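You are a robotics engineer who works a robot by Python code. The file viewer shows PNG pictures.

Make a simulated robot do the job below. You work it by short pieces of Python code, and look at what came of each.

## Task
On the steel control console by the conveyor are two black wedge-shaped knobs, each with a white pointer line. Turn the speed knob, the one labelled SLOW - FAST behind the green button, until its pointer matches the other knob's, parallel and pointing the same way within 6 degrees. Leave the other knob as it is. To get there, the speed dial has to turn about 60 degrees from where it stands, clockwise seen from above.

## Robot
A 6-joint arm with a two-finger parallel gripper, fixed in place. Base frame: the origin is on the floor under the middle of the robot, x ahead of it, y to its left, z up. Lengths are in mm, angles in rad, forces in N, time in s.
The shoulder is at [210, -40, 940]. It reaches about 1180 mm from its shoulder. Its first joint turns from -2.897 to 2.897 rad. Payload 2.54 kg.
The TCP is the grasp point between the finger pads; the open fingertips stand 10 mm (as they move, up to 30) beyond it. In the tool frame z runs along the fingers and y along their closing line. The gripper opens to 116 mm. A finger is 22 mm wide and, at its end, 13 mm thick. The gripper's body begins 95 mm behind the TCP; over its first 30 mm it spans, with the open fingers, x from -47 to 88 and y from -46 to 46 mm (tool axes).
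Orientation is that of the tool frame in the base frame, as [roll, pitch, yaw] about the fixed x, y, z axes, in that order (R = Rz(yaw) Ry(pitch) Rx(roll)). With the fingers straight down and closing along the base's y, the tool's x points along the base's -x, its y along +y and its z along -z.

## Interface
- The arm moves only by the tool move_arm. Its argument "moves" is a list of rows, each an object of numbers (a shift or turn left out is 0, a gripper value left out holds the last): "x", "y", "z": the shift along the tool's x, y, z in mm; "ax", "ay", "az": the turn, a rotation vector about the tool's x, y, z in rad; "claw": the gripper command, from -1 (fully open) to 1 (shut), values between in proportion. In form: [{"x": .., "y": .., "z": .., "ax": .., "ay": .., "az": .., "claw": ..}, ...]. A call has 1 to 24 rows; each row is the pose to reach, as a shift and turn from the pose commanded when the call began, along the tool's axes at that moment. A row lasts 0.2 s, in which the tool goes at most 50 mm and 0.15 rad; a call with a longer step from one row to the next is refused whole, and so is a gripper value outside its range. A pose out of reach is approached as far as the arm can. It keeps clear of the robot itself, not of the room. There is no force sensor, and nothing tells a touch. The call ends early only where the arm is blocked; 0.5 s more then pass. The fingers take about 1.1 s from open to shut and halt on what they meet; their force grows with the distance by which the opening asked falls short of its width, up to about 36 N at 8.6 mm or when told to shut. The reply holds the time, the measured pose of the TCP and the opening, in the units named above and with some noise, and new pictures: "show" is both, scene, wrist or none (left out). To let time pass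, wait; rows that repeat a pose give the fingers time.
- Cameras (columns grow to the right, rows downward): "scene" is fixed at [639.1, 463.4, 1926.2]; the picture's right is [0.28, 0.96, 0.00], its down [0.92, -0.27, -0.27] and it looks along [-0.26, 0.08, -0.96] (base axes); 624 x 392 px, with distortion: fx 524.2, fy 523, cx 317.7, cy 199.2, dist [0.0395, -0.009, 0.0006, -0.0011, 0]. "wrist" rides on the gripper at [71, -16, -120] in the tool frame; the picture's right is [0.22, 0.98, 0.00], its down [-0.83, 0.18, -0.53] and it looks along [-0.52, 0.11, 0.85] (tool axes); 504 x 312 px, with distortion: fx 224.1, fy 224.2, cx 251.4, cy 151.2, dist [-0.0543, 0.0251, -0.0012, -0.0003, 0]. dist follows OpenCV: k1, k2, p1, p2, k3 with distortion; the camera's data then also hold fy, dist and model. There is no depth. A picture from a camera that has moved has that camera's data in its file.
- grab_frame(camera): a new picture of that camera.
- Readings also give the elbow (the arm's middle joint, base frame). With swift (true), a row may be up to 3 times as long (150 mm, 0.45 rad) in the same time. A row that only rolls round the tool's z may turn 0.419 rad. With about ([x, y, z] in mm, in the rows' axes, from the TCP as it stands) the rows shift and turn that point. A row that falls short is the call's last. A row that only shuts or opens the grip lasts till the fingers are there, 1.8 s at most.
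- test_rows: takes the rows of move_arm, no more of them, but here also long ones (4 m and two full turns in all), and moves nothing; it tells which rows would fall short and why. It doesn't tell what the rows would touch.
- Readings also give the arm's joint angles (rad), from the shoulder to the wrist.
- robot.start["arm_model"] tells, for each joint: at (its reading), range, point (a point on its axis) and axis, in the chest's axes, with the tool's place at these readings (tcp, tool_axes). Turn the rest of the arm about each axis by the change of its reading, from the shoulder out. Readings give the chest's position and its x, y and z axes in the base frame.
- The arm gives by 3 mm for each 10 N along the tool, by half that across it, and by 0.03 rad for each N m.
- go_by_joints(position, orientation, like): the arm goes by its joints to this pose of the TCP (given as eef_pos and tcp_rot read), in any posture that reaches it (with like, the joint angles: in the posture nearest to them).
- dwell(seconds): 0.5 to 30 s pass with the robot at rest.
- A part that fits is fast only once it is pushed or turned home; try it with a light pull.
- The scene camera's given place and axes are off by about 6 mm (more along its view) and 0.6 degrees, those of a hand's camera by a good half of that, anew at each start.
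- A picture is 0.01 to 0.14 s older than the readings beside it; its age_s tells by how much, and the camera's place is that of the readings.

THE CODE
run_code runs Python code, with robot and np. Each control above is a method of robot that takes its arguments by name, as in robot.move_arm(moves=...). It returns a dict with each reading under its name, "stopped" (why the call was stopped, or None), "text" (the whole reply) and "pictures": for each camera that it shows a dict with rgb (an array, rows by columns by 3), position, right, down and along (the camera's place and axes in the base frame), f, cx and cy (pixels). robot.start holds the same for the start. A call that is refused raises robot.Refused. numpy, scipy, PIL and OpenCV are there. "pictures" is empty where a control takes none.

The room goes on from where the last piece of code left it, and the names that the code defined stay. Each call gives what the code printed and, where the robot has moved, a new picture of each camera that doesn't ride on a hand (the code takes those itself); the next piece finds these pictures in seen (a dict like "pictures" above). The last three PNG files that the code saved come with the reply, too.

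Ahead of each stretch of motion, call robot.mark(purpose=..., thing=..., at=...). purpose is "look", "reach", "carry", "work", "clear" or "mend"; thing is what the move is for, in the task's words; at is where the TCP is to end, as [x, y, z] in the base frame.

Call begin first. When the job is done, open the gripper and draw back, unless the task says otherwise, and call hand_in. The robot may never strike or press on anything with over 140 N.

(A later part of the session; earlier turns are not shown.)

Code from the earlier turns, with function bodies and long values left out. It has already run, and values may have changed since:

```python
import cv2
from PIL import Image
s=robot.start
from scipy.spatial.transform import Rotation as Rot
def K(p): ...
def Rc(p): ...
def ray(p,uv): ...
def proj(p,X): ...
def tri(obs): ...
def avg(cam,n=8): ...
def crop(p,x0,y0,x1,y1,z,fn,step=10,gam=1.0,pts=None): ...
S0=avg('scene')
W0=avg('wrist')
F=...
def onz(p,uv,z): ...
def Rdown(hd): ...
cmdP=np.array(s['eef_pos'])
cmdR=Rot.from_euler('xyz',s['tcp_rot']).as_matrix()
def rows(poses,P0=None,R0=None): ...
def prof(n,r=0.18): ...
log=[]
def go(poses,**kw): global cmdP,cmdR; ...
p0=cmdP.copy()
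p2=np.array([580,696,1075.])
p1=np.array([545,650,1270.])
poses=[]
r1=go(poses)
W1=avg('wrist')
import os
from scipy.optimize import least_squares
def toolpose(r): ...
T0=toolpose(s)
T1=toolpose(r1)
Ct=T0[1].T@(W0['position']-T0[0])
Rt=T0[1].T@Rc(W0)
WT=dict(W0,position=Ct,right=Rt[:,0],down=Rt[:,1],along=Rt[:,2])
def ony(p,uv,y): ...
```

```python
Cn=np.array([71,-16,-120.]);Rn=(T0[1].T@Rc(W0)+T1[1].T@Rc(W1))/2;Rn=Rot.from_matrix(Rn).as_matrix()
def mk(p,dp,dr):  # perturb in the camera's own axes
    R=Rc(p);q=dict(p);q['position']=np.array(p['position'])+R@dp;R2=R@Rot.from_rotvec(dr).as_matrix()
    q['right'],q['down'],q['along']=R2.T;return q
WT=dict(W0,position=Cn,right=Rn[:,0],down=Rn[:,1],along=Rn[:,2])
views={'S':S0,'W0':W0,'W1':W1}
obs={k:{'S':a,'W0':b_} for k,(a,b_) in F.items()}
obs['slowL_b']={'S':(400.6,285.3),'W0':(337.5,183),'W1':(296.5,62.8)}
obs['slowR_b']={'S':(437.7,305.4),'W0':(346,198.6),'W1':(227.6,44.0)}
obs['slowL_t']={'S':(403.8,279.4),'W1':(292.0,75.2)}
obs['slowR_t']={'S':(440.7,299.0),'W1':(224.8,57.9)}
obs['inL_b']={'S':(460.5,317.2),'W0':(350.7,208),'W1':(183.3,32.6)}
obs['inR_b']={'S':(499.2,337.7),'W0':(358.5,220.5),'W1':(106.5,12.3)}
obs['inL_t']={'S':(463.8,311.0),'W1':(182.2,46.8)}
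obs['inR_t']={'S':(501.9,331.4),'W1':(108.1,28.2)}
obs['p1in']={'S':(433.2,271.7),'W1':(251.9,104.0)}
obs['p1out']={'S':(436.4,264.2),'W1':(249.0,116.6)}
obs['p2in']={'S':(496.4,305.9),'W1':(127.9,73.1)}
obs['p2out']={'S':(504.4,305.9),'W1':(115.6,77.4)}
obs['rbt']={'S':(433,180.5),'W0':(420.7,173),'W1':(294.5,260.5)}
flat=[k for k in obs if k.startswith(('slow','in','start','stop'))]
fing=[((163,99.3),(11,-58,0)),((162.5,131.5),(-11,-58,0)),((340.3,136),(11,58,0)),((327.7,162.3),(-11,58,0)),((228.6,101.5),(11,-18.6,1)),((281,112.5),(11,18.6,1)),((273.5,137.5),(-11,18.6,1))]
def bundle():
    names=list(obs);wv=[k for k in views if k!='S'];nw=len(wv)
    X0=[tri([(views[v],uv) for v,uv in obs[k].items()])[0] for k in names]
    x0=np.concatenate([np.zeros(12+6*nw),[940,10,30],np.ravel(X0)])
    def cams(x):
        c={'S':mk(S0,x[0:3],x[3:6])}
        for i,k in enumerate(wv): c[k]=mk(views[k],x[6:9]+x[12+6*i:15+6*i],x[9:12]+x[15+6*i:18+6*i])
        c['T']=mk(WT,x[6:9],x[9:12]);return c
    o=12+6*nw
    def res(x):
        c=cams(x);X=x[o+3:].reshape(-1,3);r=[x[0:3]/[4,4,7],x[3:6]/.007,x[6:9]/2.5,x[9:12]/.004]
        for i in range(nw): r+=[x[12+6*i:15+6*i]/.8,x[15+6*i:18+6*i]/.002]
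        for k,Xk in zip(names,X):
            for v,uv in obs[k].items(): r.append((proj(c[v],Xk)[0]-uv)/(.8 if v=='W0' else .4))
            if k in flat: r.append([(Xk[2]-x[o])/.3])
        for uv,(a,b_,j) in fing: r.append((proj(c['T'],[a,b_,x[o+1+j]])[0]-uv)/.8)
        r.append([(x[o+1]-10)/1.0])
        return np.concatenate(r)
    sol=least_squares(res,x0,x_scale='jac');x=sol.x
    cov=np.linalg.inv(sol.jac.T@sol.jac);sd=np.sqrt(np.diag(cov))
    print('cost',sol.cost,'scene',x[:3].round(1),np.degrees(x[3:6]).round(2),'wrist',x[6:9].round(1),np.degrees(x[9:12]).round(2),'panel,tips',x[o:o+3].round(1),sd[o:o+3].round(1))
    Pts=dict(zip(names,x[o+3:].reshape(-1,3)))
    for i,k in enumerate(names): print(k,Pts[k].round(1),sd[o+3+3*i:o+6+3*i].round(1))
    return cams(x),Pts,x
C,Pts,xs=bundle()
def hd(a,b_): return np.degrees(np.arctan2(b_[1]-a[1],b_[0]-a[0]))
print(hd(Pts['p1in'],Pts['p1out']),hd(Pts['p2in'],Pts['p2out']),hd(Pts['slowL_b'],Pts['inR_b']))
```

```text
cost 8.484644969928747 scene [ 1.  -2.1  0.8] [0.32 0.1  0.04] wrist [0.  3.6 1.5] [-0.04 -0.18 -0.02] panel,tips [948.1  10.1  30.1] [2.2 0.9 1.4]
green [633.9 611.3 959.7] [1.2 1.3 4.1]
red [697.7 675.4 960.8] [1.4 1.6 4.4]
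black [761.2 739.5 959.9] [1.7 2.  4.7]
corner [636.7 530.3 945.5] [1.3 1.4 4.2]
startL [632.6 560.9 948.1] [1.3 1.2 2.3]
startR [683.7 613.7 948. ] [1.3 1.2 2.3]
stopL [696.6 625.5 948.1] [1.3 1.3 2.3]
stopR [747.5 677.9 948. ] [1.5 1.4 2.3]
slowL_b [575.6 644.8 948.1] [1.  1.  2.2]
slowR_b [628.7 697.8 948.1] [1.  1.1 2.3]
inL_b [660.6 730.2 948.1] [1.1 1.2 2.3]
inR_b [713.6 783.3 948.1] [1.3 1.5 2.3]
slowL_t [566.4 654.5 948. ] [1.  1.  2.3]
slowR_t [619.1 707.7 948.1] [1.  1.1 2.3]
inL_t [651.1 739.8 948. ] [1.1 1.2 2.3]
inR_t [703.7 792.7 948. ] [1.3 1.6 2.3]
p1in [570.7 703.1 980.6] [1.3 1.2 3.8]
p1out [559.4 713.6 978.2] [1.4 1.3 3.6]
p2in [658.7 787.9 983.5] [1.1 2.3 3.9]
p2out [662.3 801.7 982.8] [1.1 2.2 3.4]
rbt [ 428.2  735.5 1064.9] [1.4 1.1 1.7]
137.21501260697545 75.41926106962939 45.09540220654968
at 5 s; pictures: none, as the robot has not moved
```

```python
for n,a,b_ in(('d1',(429.2,275.4),(252.9,92.6)),('d2',(490.2,307),(141.2,66.4)),('tail1',(429.2,281.5),(256.3,84.3)),('tail2',(485,305.9),(146.5,66.3))):
    print(n,*[np.round(q,1) for q in tri([(C['S'],a),(C['W1'],b_)])])
def rect(p,c,z,half=35,res=.125,gam=.6,head=90):
    g=np.arange(-half,half,res)+res/2;A,B=np.meshgrid(g,-g);h=np.radians(head)
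    up=np.array([np.cos(h),np.sin(h)]);rt=np.array([np.sin(h),-np.cos(h)])
    X=np.stack([c[0]+A*rt[0]+B*up[0],c[1]+A*rt[1]+B*up[1],np.full_like(A,z)],-1).reshape(-1,3)
    uv=proj(p,X).reshape(len(g),len(g),2).astype(np.float32)
    im=cv2.remap(p['rgb'],uv[...,0],uv[...,1],cv2.INTER_CUBIC);return (255*(im/255.)**gam).astype(np.uint8)
def grid(im,res=.125):
    im=im.copy();n=im.shape[0];c=n//2
    for k in range(-30,31,5):
        q=int(c+k/res);cv2.line(im,(q,c-3),(q,c+3),(255,255,0),1);cv2.line(im,(c-3,q),(c+3,q),(255,255,0),1)
    cv2.line(im,(c,0),(c,n),(255,0,0),1);cv2.circle(im,(c,c),int(16/res),(0,255,255),1);return im
d1=tri([(C['S'],(429.2,275.4)),(C['W1'],(252.9,92.6))])[0];d2=tri([(C['S'],(490.2,307)),(C['W1'],(141.2,66.4))])[0]
Image.fromarray(np.vstack([np.hstack([grid(rect(C[v],d,z,head=h)) for v,z in(('W1',d[2]),('W1',980),('S',980))]) for d,h in((d1,137),(d2,75))])).save('a.png')
```

```text
d1 [573.1 700.4 953.9] [0.1 0.1]
d2 [658.  784.3 960.8] [0.1 0.1]
tail1 [585.5 689.7 980.4] [0.6 0.6]
tail2 [653.6 769.4 981.2] [0.5 0.5]
at 5 s; pictures: a.png
```

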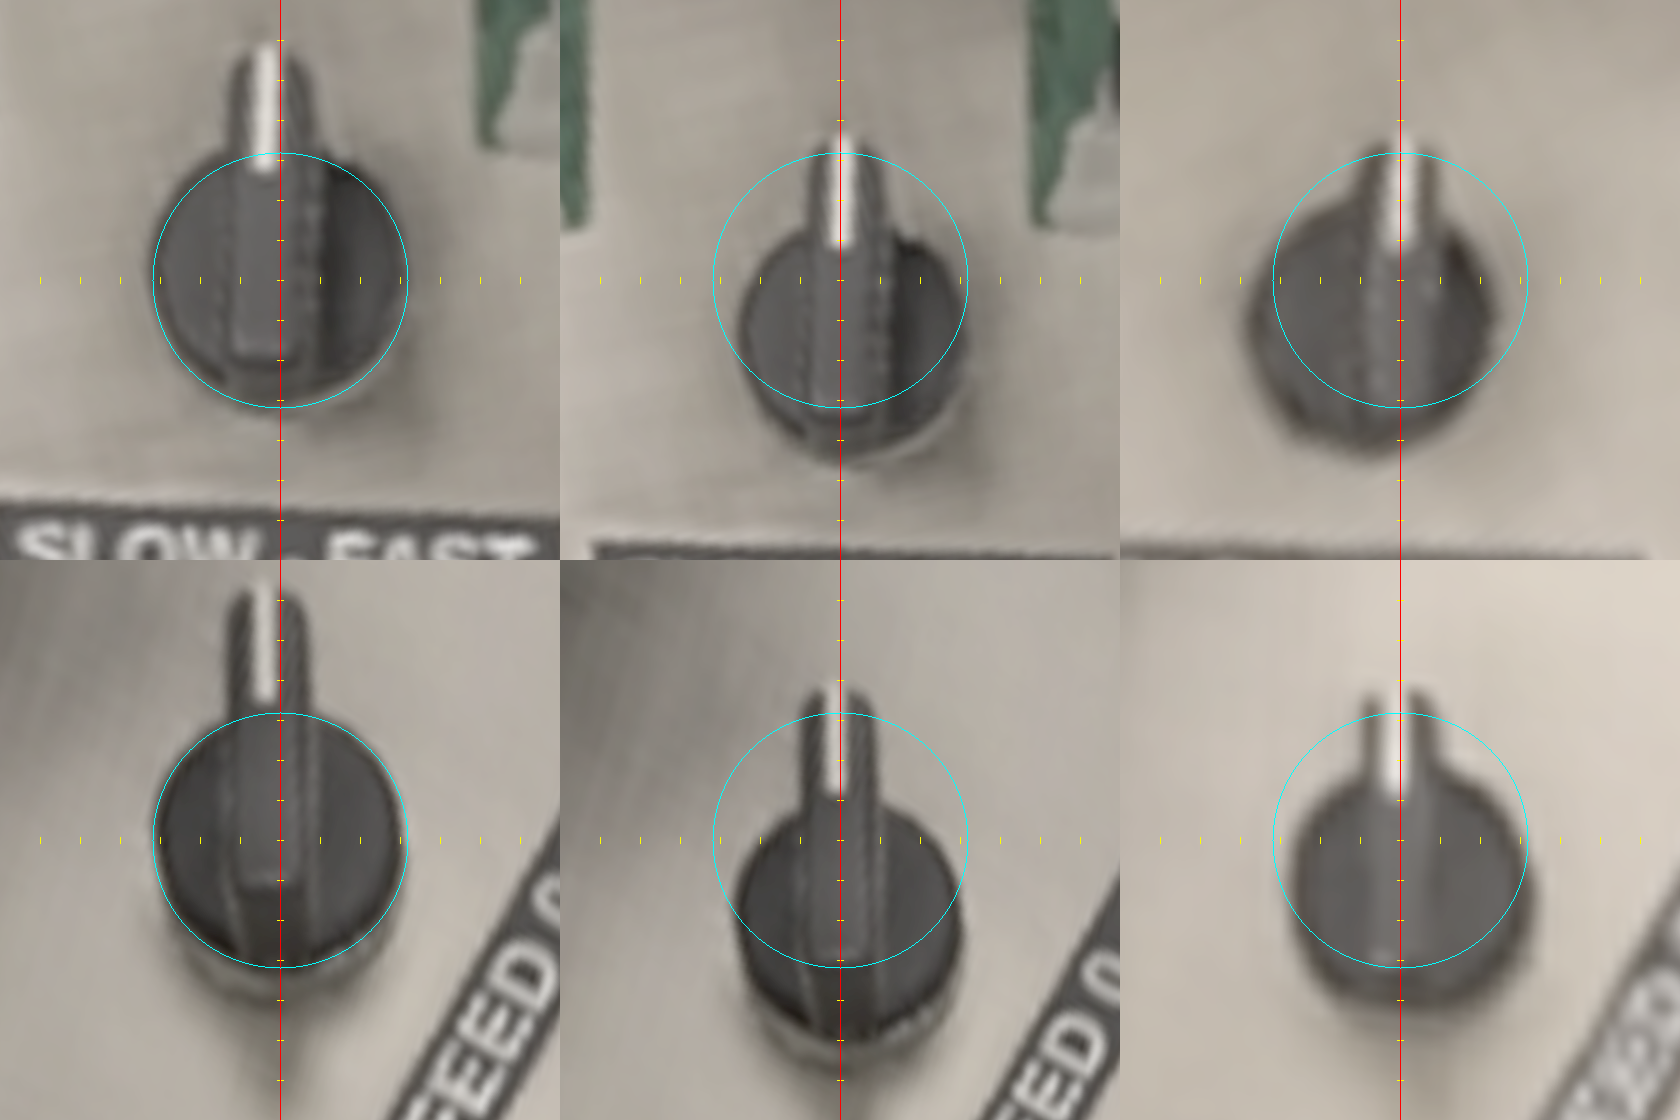

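```python
def tcp_from(W):
    R=Rc(W)@Rn.T;return np.array(W['position'])-R@Cn,R
m,Rm=tcp_from(W1);print(m,np.degrees(Rot.from_matrix(Rm).as_euler('xyz')))
off=(m+T1[0])/2-cmdP;print('off',off)
axis=np.array([573.5,699.8]);tgt=np.array([*axis,996.])
p0=cmdP.copy();p2=tgt-off;p1=np.array([p2[0],p2[1],1045.])
poses=[((1-t)**2*p0+2*t*(1-t)*p1+t*t*p2,Rdown(317+.3*t),None) for t in prof(7,.35)]
robot.mark(purpose='reach',thing='speed knob (SLOW - FAST)',at=tgt.tolist())
r2=go(poses)
W2=avg('wrist');print(tcp_from(W2)[0])
crop(W2,0,0,504,312,3,'w.png',step=20,gam=.8)
crop(W2,195,70,315,180,10,'a.png',gam=.6)
```

```text
[ 581.24344479  696.08141068 1078.63078013] [-1.79738157e+02  8.72901552e-02 -4.32126463e+01]
off [0.52172239 0.39070534 4.01539006]
clock: 7.3
eef_pos: [572.9, 699.6, 994.4]
tcp_rot: [-3.139, 0.001, -0.743]
finger_gap: 37.2
joint angles: [-1.114, 0.819, 0.0, 1.576, 0.0, 1.566, -1.283]
elbow: [354.7, 251.6, 1245.7]
joints allow a turn about the tool's z of: [4.189, -1.571]
chest position: [212.2, 0.9, 939.1]
chest axes: [[1.0, 0.0, -0.0008], [0.0, 1.0, -0.0019], [0.0008, 0.0019, 1.0]]
[573.51749007 699.38230658 995.60839298]
at 7 s; pictures: scene, w.png, a.png
```

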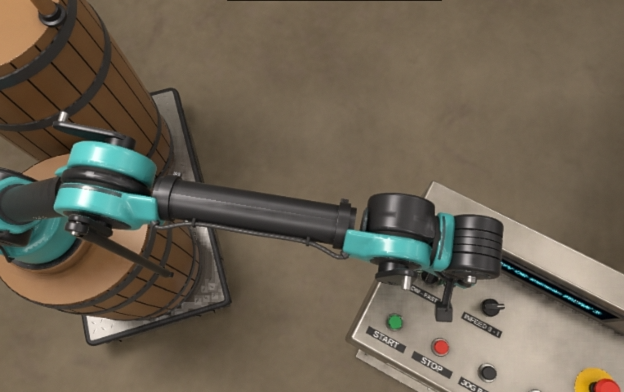

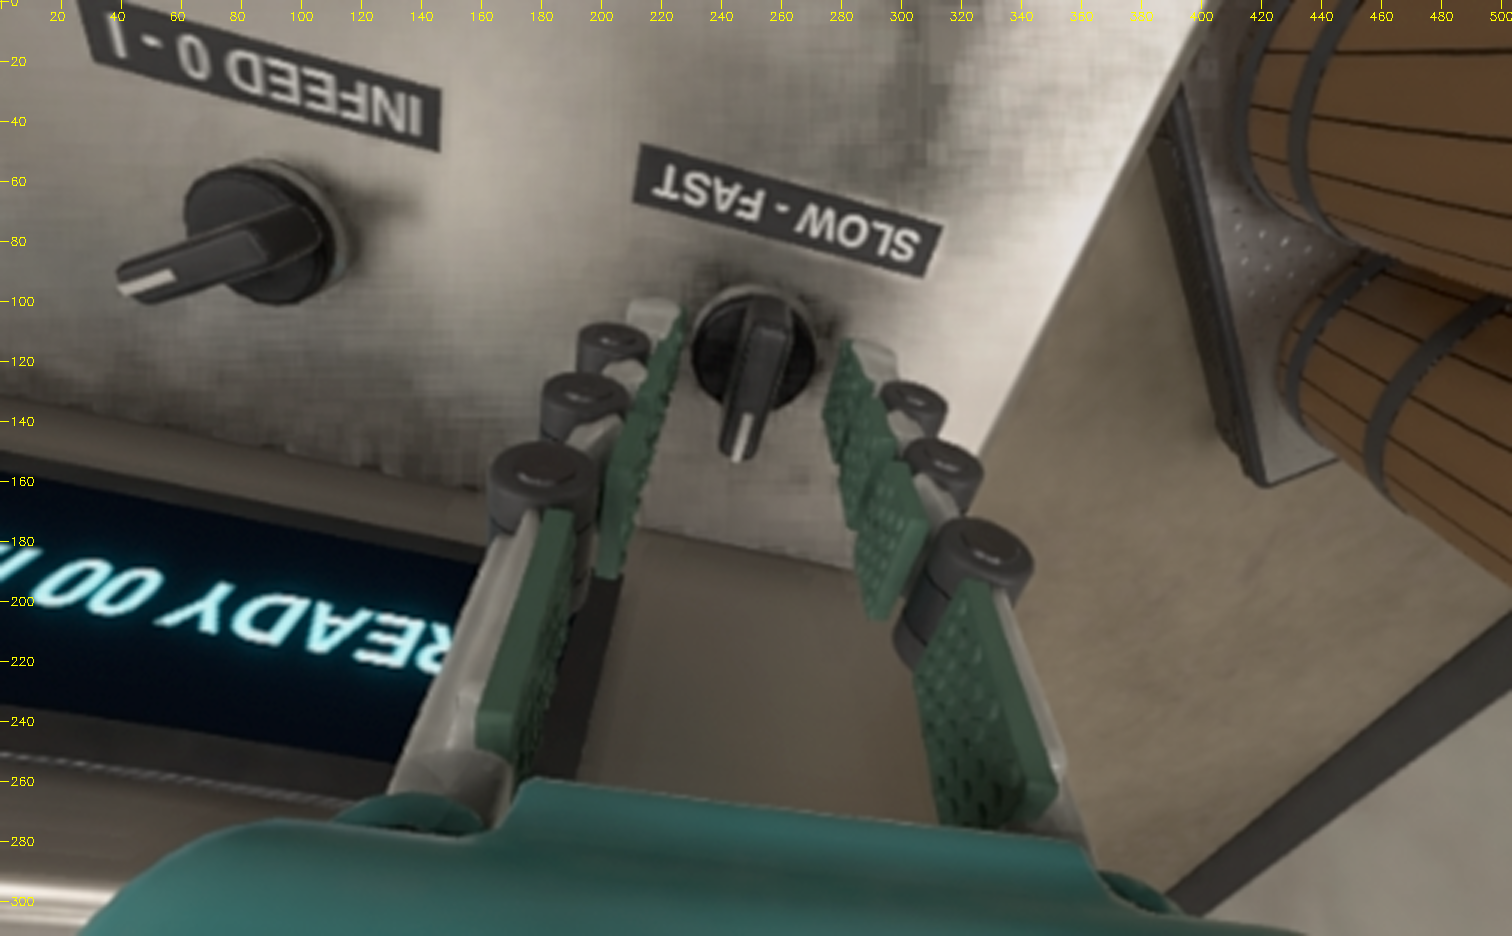

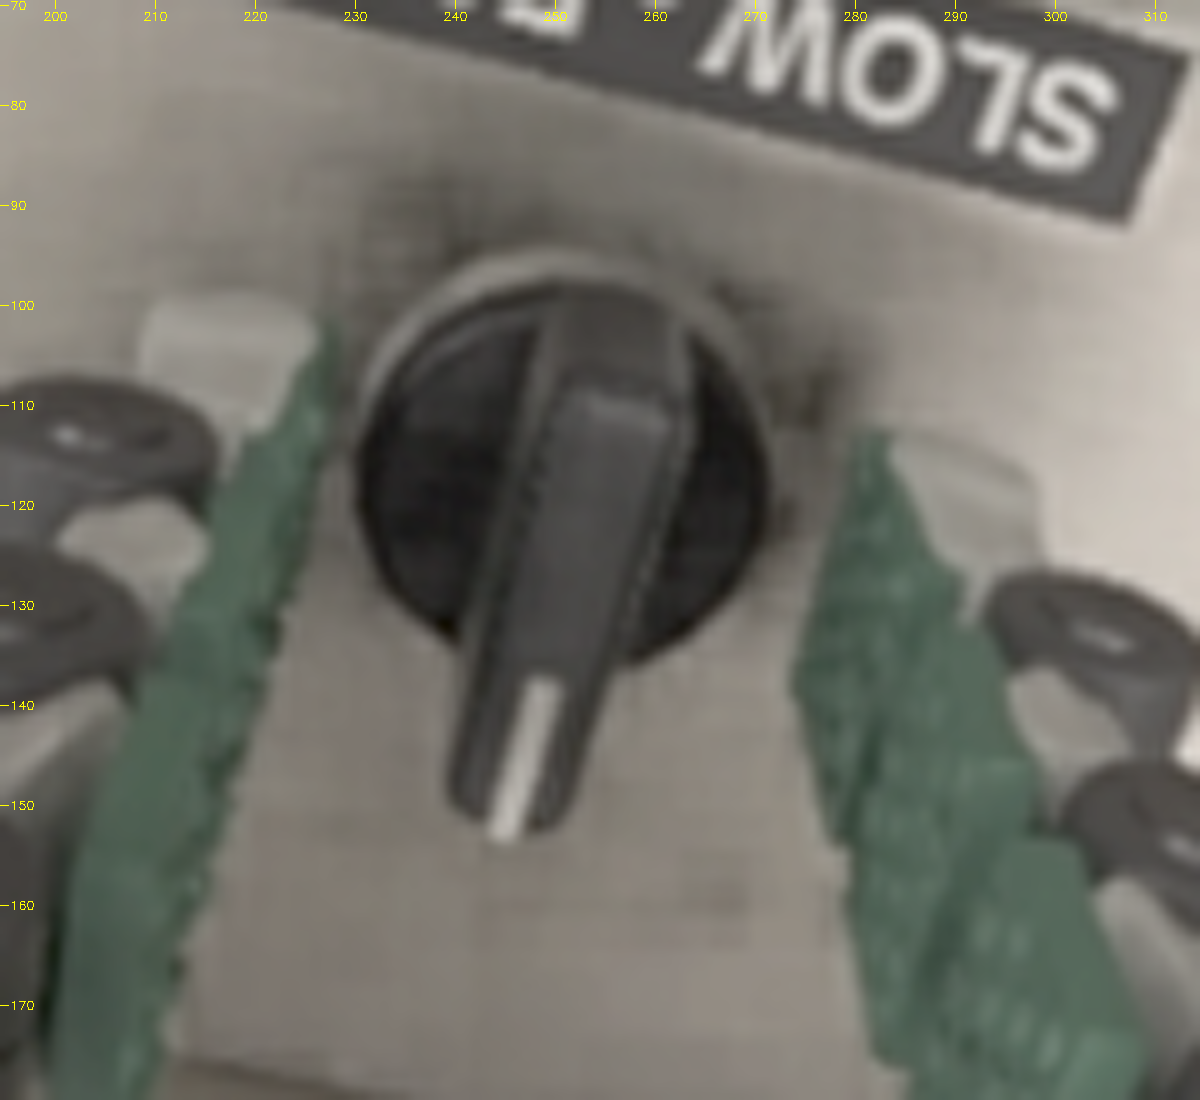

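```python
crop(W2,20,10,160,115,9,'a.png',gam=.6)
crop(W2,200,38,325,100,10,'b.png',gam=.6)
```

```text
at 7 s; pictures: a.png, b.png
```

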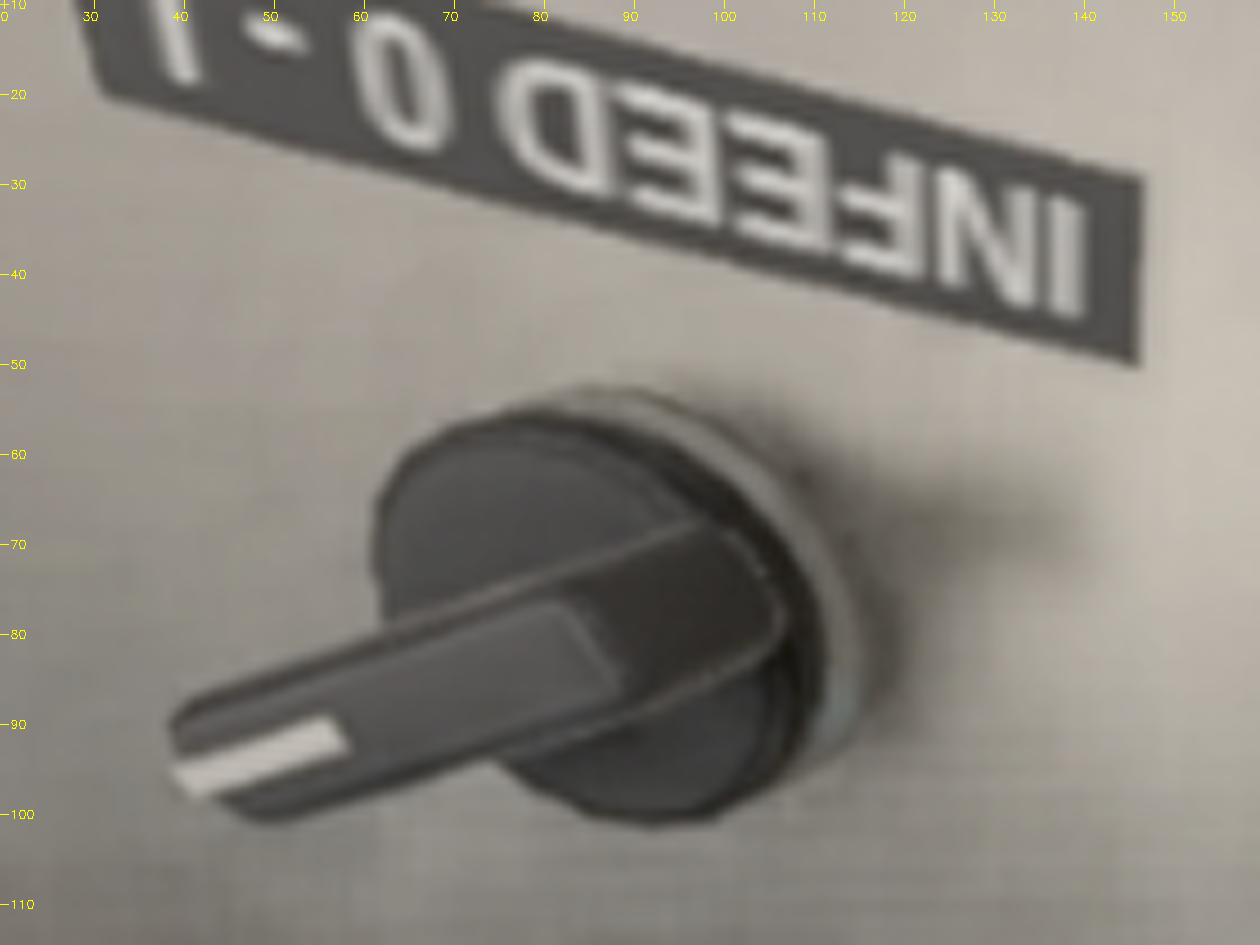

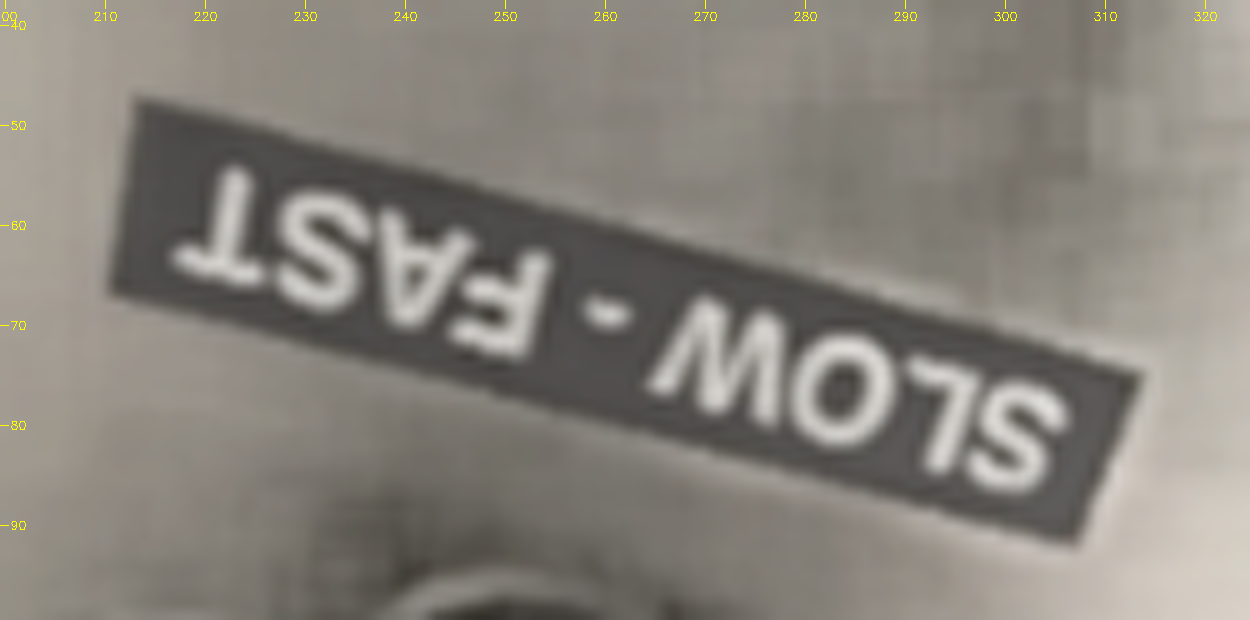

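```python
views['W2']=W2
for k,uv in dict(slowL_b=(314.2,74.6),slowR_b=(212.9,46.9),slowL_t=(307.5,92.4),slowR_t=(210.1,67.0),inL_b=(146.7,29.2),inL_t=(146.2,50.5),inR_t=(31,20.2),p1in=(248.9,137.3),p1out=(244.7,153.7),p2in=(57.3,90.8),p2out=(39.7,96.9)).items(): obs[k]['W2']=uv
obs['tail1']={'W1':(256.3,84.3),'W2':(256.6,109.2)}
obs['tail2']={'S':(485,305.9),'W1':(146.5,66.3),'W2':(85.8,80.8)}
obs['d2']={'S':(490.2,307),'W1':(140.6,66.5),'W2':(84,79.3)}
C,Pts,xs=bundle()
print(hd(Pts['p1in'],Pts['p1out']),hd(Pts['tail1'],Pts['p1out']),hd(Pts['p2in'],Pts['p2out']),hd(Pts['tail2'],Pts['p2out']))
zd=Pts['d2'][2];zt=np.mean([Pts[k][2] for k in('p2in','p2out','tail2')]);print(zd,zt)
d1=onz(C['W2'],(250.9,117.6),zd);print('d1',d1,'tool',onz(C['T'],(250.9,117.6),tcp_from(W2)[0][2]-zd))
Image.fromarray(np.vstack([np.hstack([grid(rect(C[v],d,z,head=h)) for v,z in(('W2',zd),('W2',zt),('W1',zt))]) for d,h in((d1,137),(Pts['d2'],75))])).save('a.png')
```

```text
cost 11.873634874517583 scene [ 1.1 -1.5  0.6] [0.36 0.11 0.03] wrist [0.  3.6 1.5] [-0.04 -0.18 -0.02] panel,tips [948.1  10.1  30.1] [1.8 0.9 1.4]
green [634.  611.6 959.7] [1.  1.2 3.9]
red [697.7 675.8 960.8] [1.1 1.4 4.2]
black [761.3 739.8 960. ] [1.4 1.8 4.5]
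corner [636.7 530.7 945.5] [1.2 1.2 4.1]
startL [632.7 561.2 948.1] [1.1 1.1 1.8]
startR [683.7 614.  948.1] [1.1 1.1 1.8]
stopL [696.7 625.8 948.1] [1.1 1.1 1.8]
stopR [747.6 678.2 948.1] [1.2 1.2 1.8]
slowL_b [575.8 645.1 948.1] [0.8 0.7 1.8]
slowR_b [628.7 698.4 948.1] [0.7 0.8 1.8]
inL_b [660.6 730.5 948.1] [0.8 0.9 1.8]
inR_b [713.5 783.6 948.1] [1.  1.2 1.8]
slowL_t [566.2 654.7 948.1] [0.8 0.7 1.8]
slowR_t [618.9 708.  948.1] [0.7 0.8 1.8]
inL_t [650.9 740.2 948.1] [0.8 0.9 1.8]
inR_t [703.6 793.1 948.1] [1.  1.2 1.8]
p1in [571.1 703.1 982.8] [1.  0.9 2.4]
p1out [559.8 713.5 980. ] [1.  0.9 2.3]
p2in [658.7 788.5 983.2] [0.8 1.3 1.9]
p2out [662.2 802.4 982.5] [0.8 1.4 1.9]
rbt [ 428.3  735.7 1065.2] [1.3 0.9 1.5]
tail1 [586.  688.8 982.8] [1.6 1.  4.7]
tail2 [654.  769.8 980.8] [0.8 1.3 2.1]
d2 [658.2 784.2 962.6] [0.8 1.4 2.2]
137.5851621551319 136.86272846880556 75.9853343410945 75.8024624318786
962.6081100100348 982.1727361248913
d1 [575.26864617 699.30389886 962.60811001] tool [ 0.96117283 -1.10498491 33.00028297]
at 7 s; pictures: a.png
```

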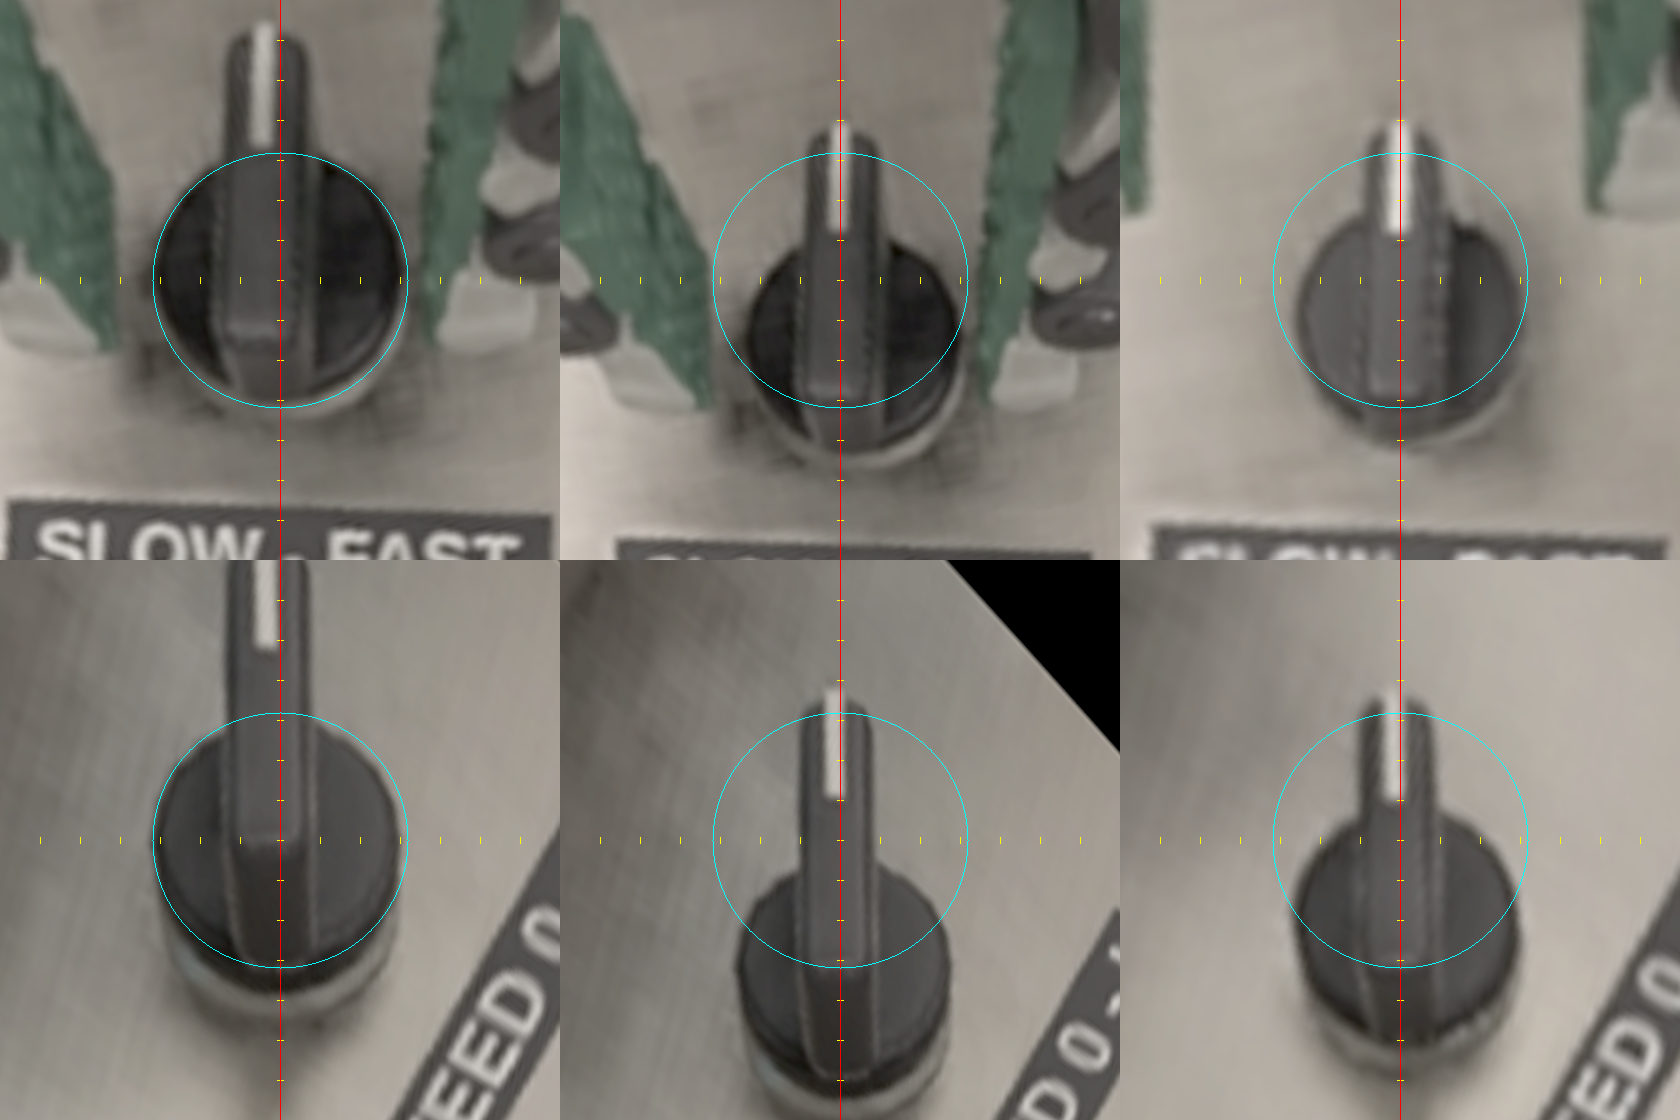

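```python
pg=cmdP+cmdR@np.array([.5,-.9,-1.8])
robot.mark(purpose='reach',thing='speed knob (SLOW - FAST)',at=(pg+off).tolist())
r3=go([(pg,cmdR,.6),(pg,cmdR,1.)])
W3=avg('wrist');print(tcp_from(W3)[0])
crop(W3,195,70,315,180,10,'a.png',gam=.6)
```

```text
clock: 8.3
eef_pos: [574.5, 700.0, 997.2]
tcp_rot: [-3.139, 0.004, -0.755]
finger_gap: 10.2
joint angles: [-1.114, 0.822, 0.0, 1.567, 0.002, 1.567, -1.272]
elbow: [356.3, 250.4, 1244.2]
joints allow a turn about the tool's z of: [4.189, -1.571]
chest position: [212.2, 0.9, 939.1]
chest axes: [[1.0, 0.0, -0.0007], [0.0, 1.0, -0.0019], [0.0007, 0.0019, 1.0]]
[574.96563154 699.99888137 997.45843796]
at 8 s; pictures: scene, a.png
```

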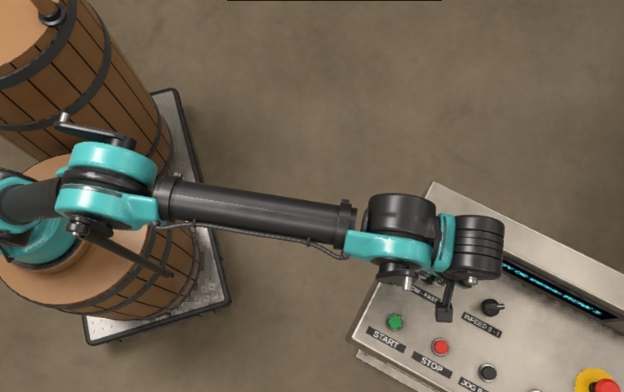

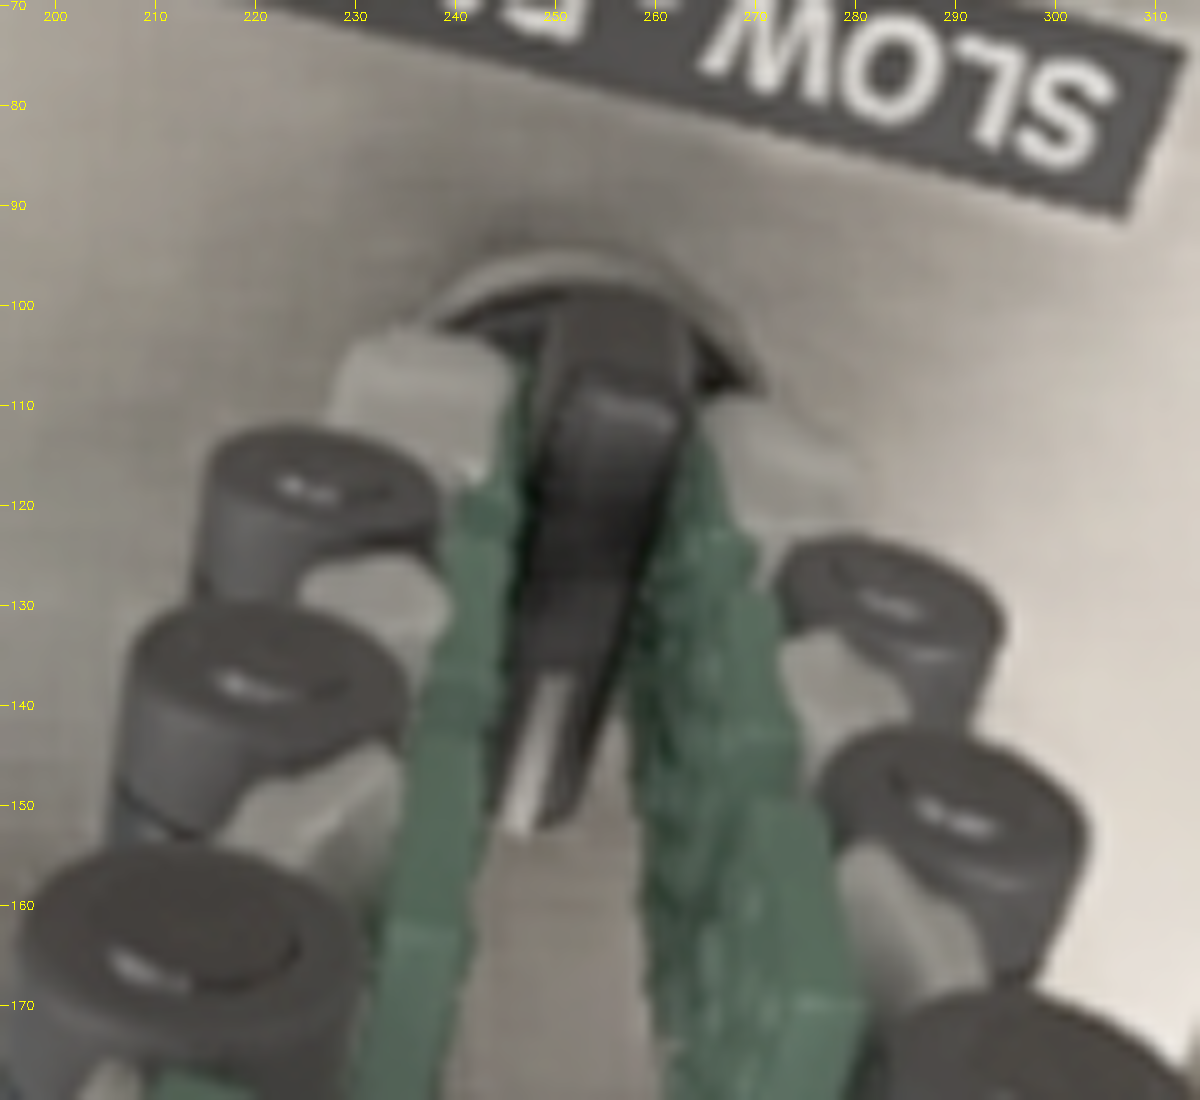

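```python
h0=317.3;dh=-61.5
poses=[(cmdP.copy(),Rdown(h0+dh*t),1.) for t in prof(11,.25)]
robot.mark(purpose='work',thing='speed knob (SLOW - FAST)',at=[574.8,700,997.4])
r4=go(poses)
W4=avg('wrist');m,Rm=tcp_from(W4);print(m,np.degrees(Rot.from_matrix(Rm).as_euler('xyz')))
crop(W4,0,0,504,312,3,'w.png',step=20,gam=.8)
crop(W4,195,70,315,180,10,'a.png',gam=.6)
c4=mk(W4,xs[6:9],xs[9:12])
Image.fromarray(np.hstack([grid(rect(c4,d,zt,head=75.7)) for d in(d1,Pts['d2'])])).save('b.png')
```

```text
clock: 10.8
eef_pos: [574.0, 698.7, 995.3]
tcp_rot: [3.141, 0.0, -1.819]
finger_gap: 10.0
joint angles: [-1.114, 0.824, 0.0, 1.567, 0.002, 1.571, -0.209]
elbow: [356.3, 250.4, 1244.2]
joints allow a turn about the tool's z of: [3.142, -2.793]
chest position: [212.0, 0.7, 939.2]
chest axes: [[1.0, 0.0001, -0.0006], [-0.0001, 1.0, -0.0017], [0.0006, 0.0017, 1.0]]
[572.91271202 700.457138   997.11820013] [ 1.79925405e+02 -1.47903666e-02 -1.04175263e+02]
at 11 s; pictures: scene, w.png, a.png, b.png
```

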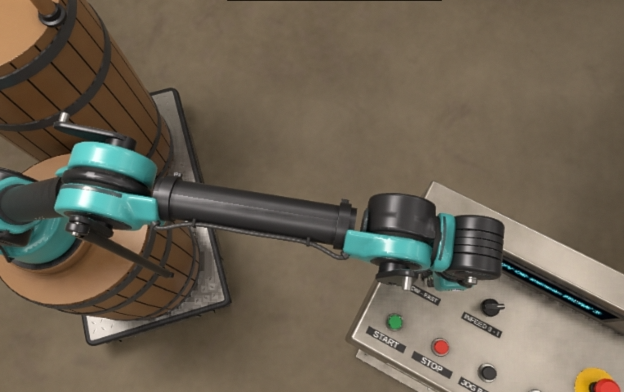

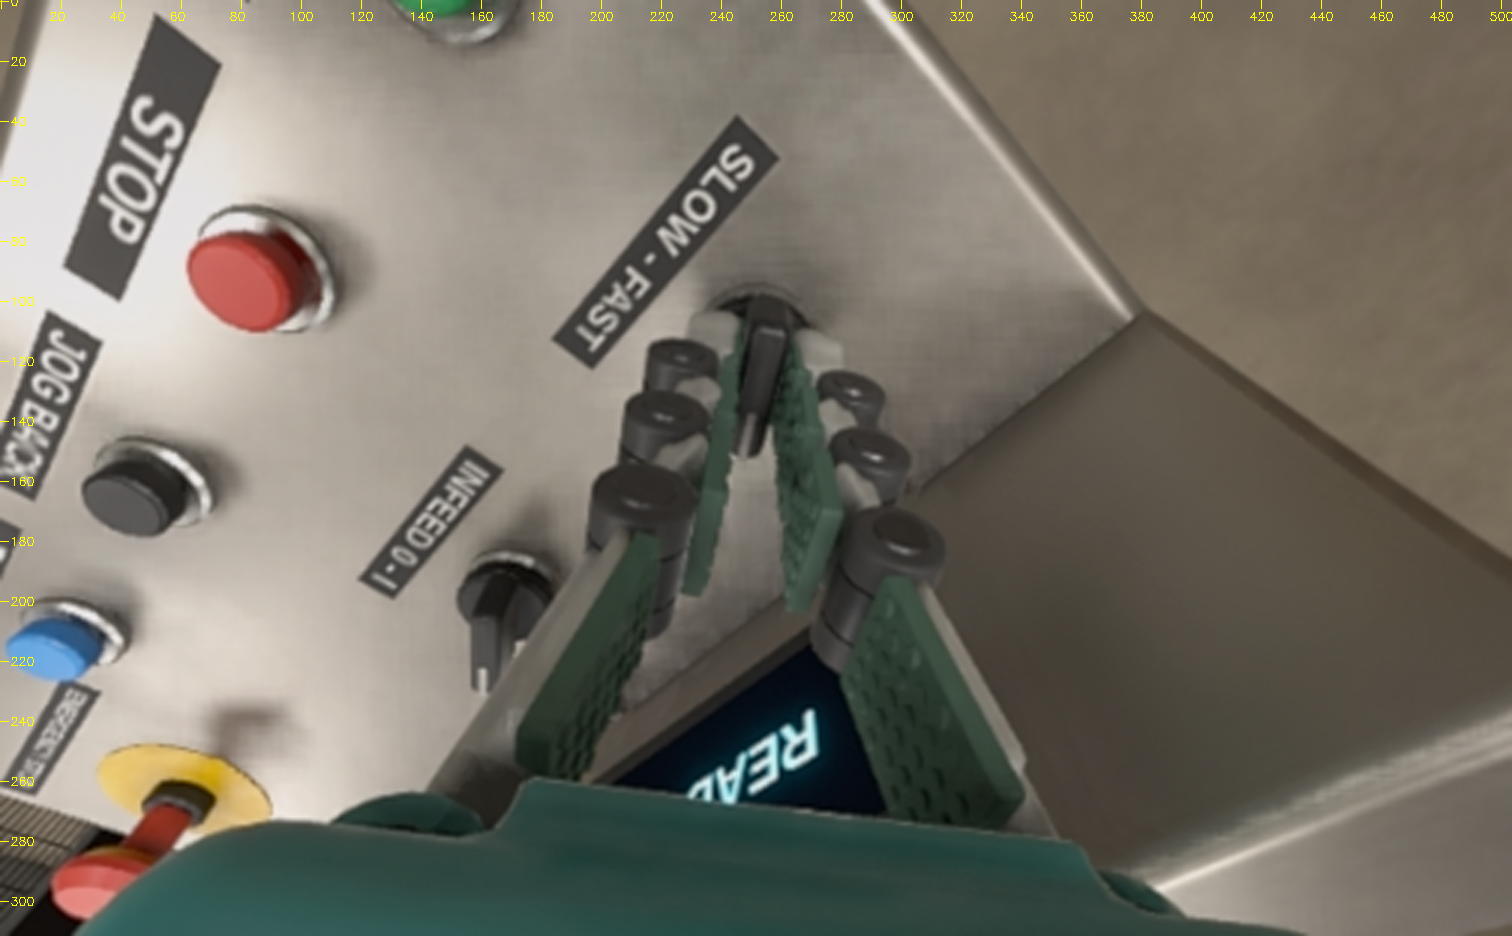

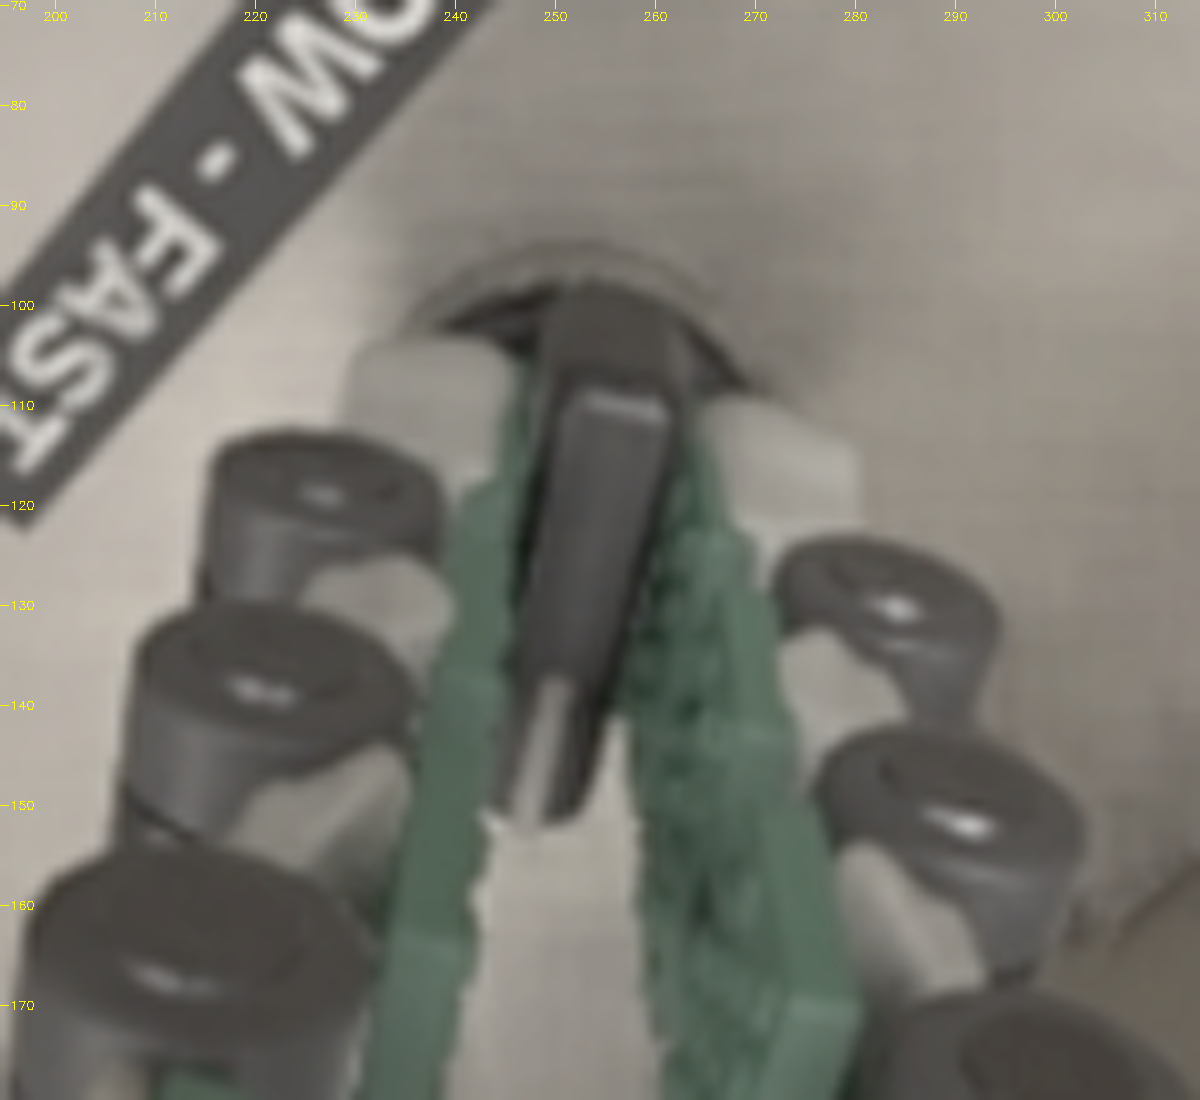

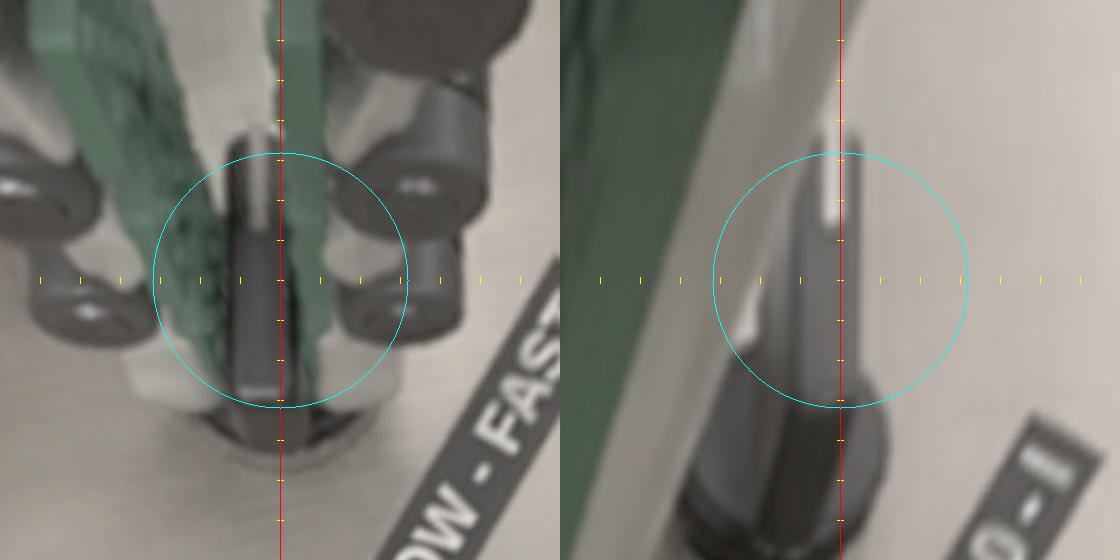

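```python
robot.mark(purpose='clear',thing='speed knob (SLOW - FAST)',at=[574,700,997])
r5=go([(cmdP.copy(),cmdR,.35)])
W5=avg('wrist');c5=mk(W5,xs[6:9],xs[9:12])
crop(W5,195,70,315,180,10,'a.png',gam=.6)
Image.fromarray(np.hstack([grid(rect(c5,d,zt,head=75.7)) for d in(d1,Pts['d2'])])).save('b.png')
```

```text
clock: 11.7
eef_pos: [574.2, 700.9, 996.6]
tcp_rot: [3.139, 0.0, -1.819]
finger_gap: 37.8
joint angles: [-1.112, 0.827, 0.0, 1.562, 0.003, 1.573, -0.209]
elbow: [355.6, 254.8, 1237.7]
joints allow a turn about the tool's z of: [3.142, -2.793]
chest position: [212.3, 1.0, 939.1]
chest axes: [[1.0, 0.0, -0.0007], [0.0, 1.0, -0.0019], [0.0007, 0.0019, 1.0]]
at 12 s; pictures: scene, a.png, b.png
```

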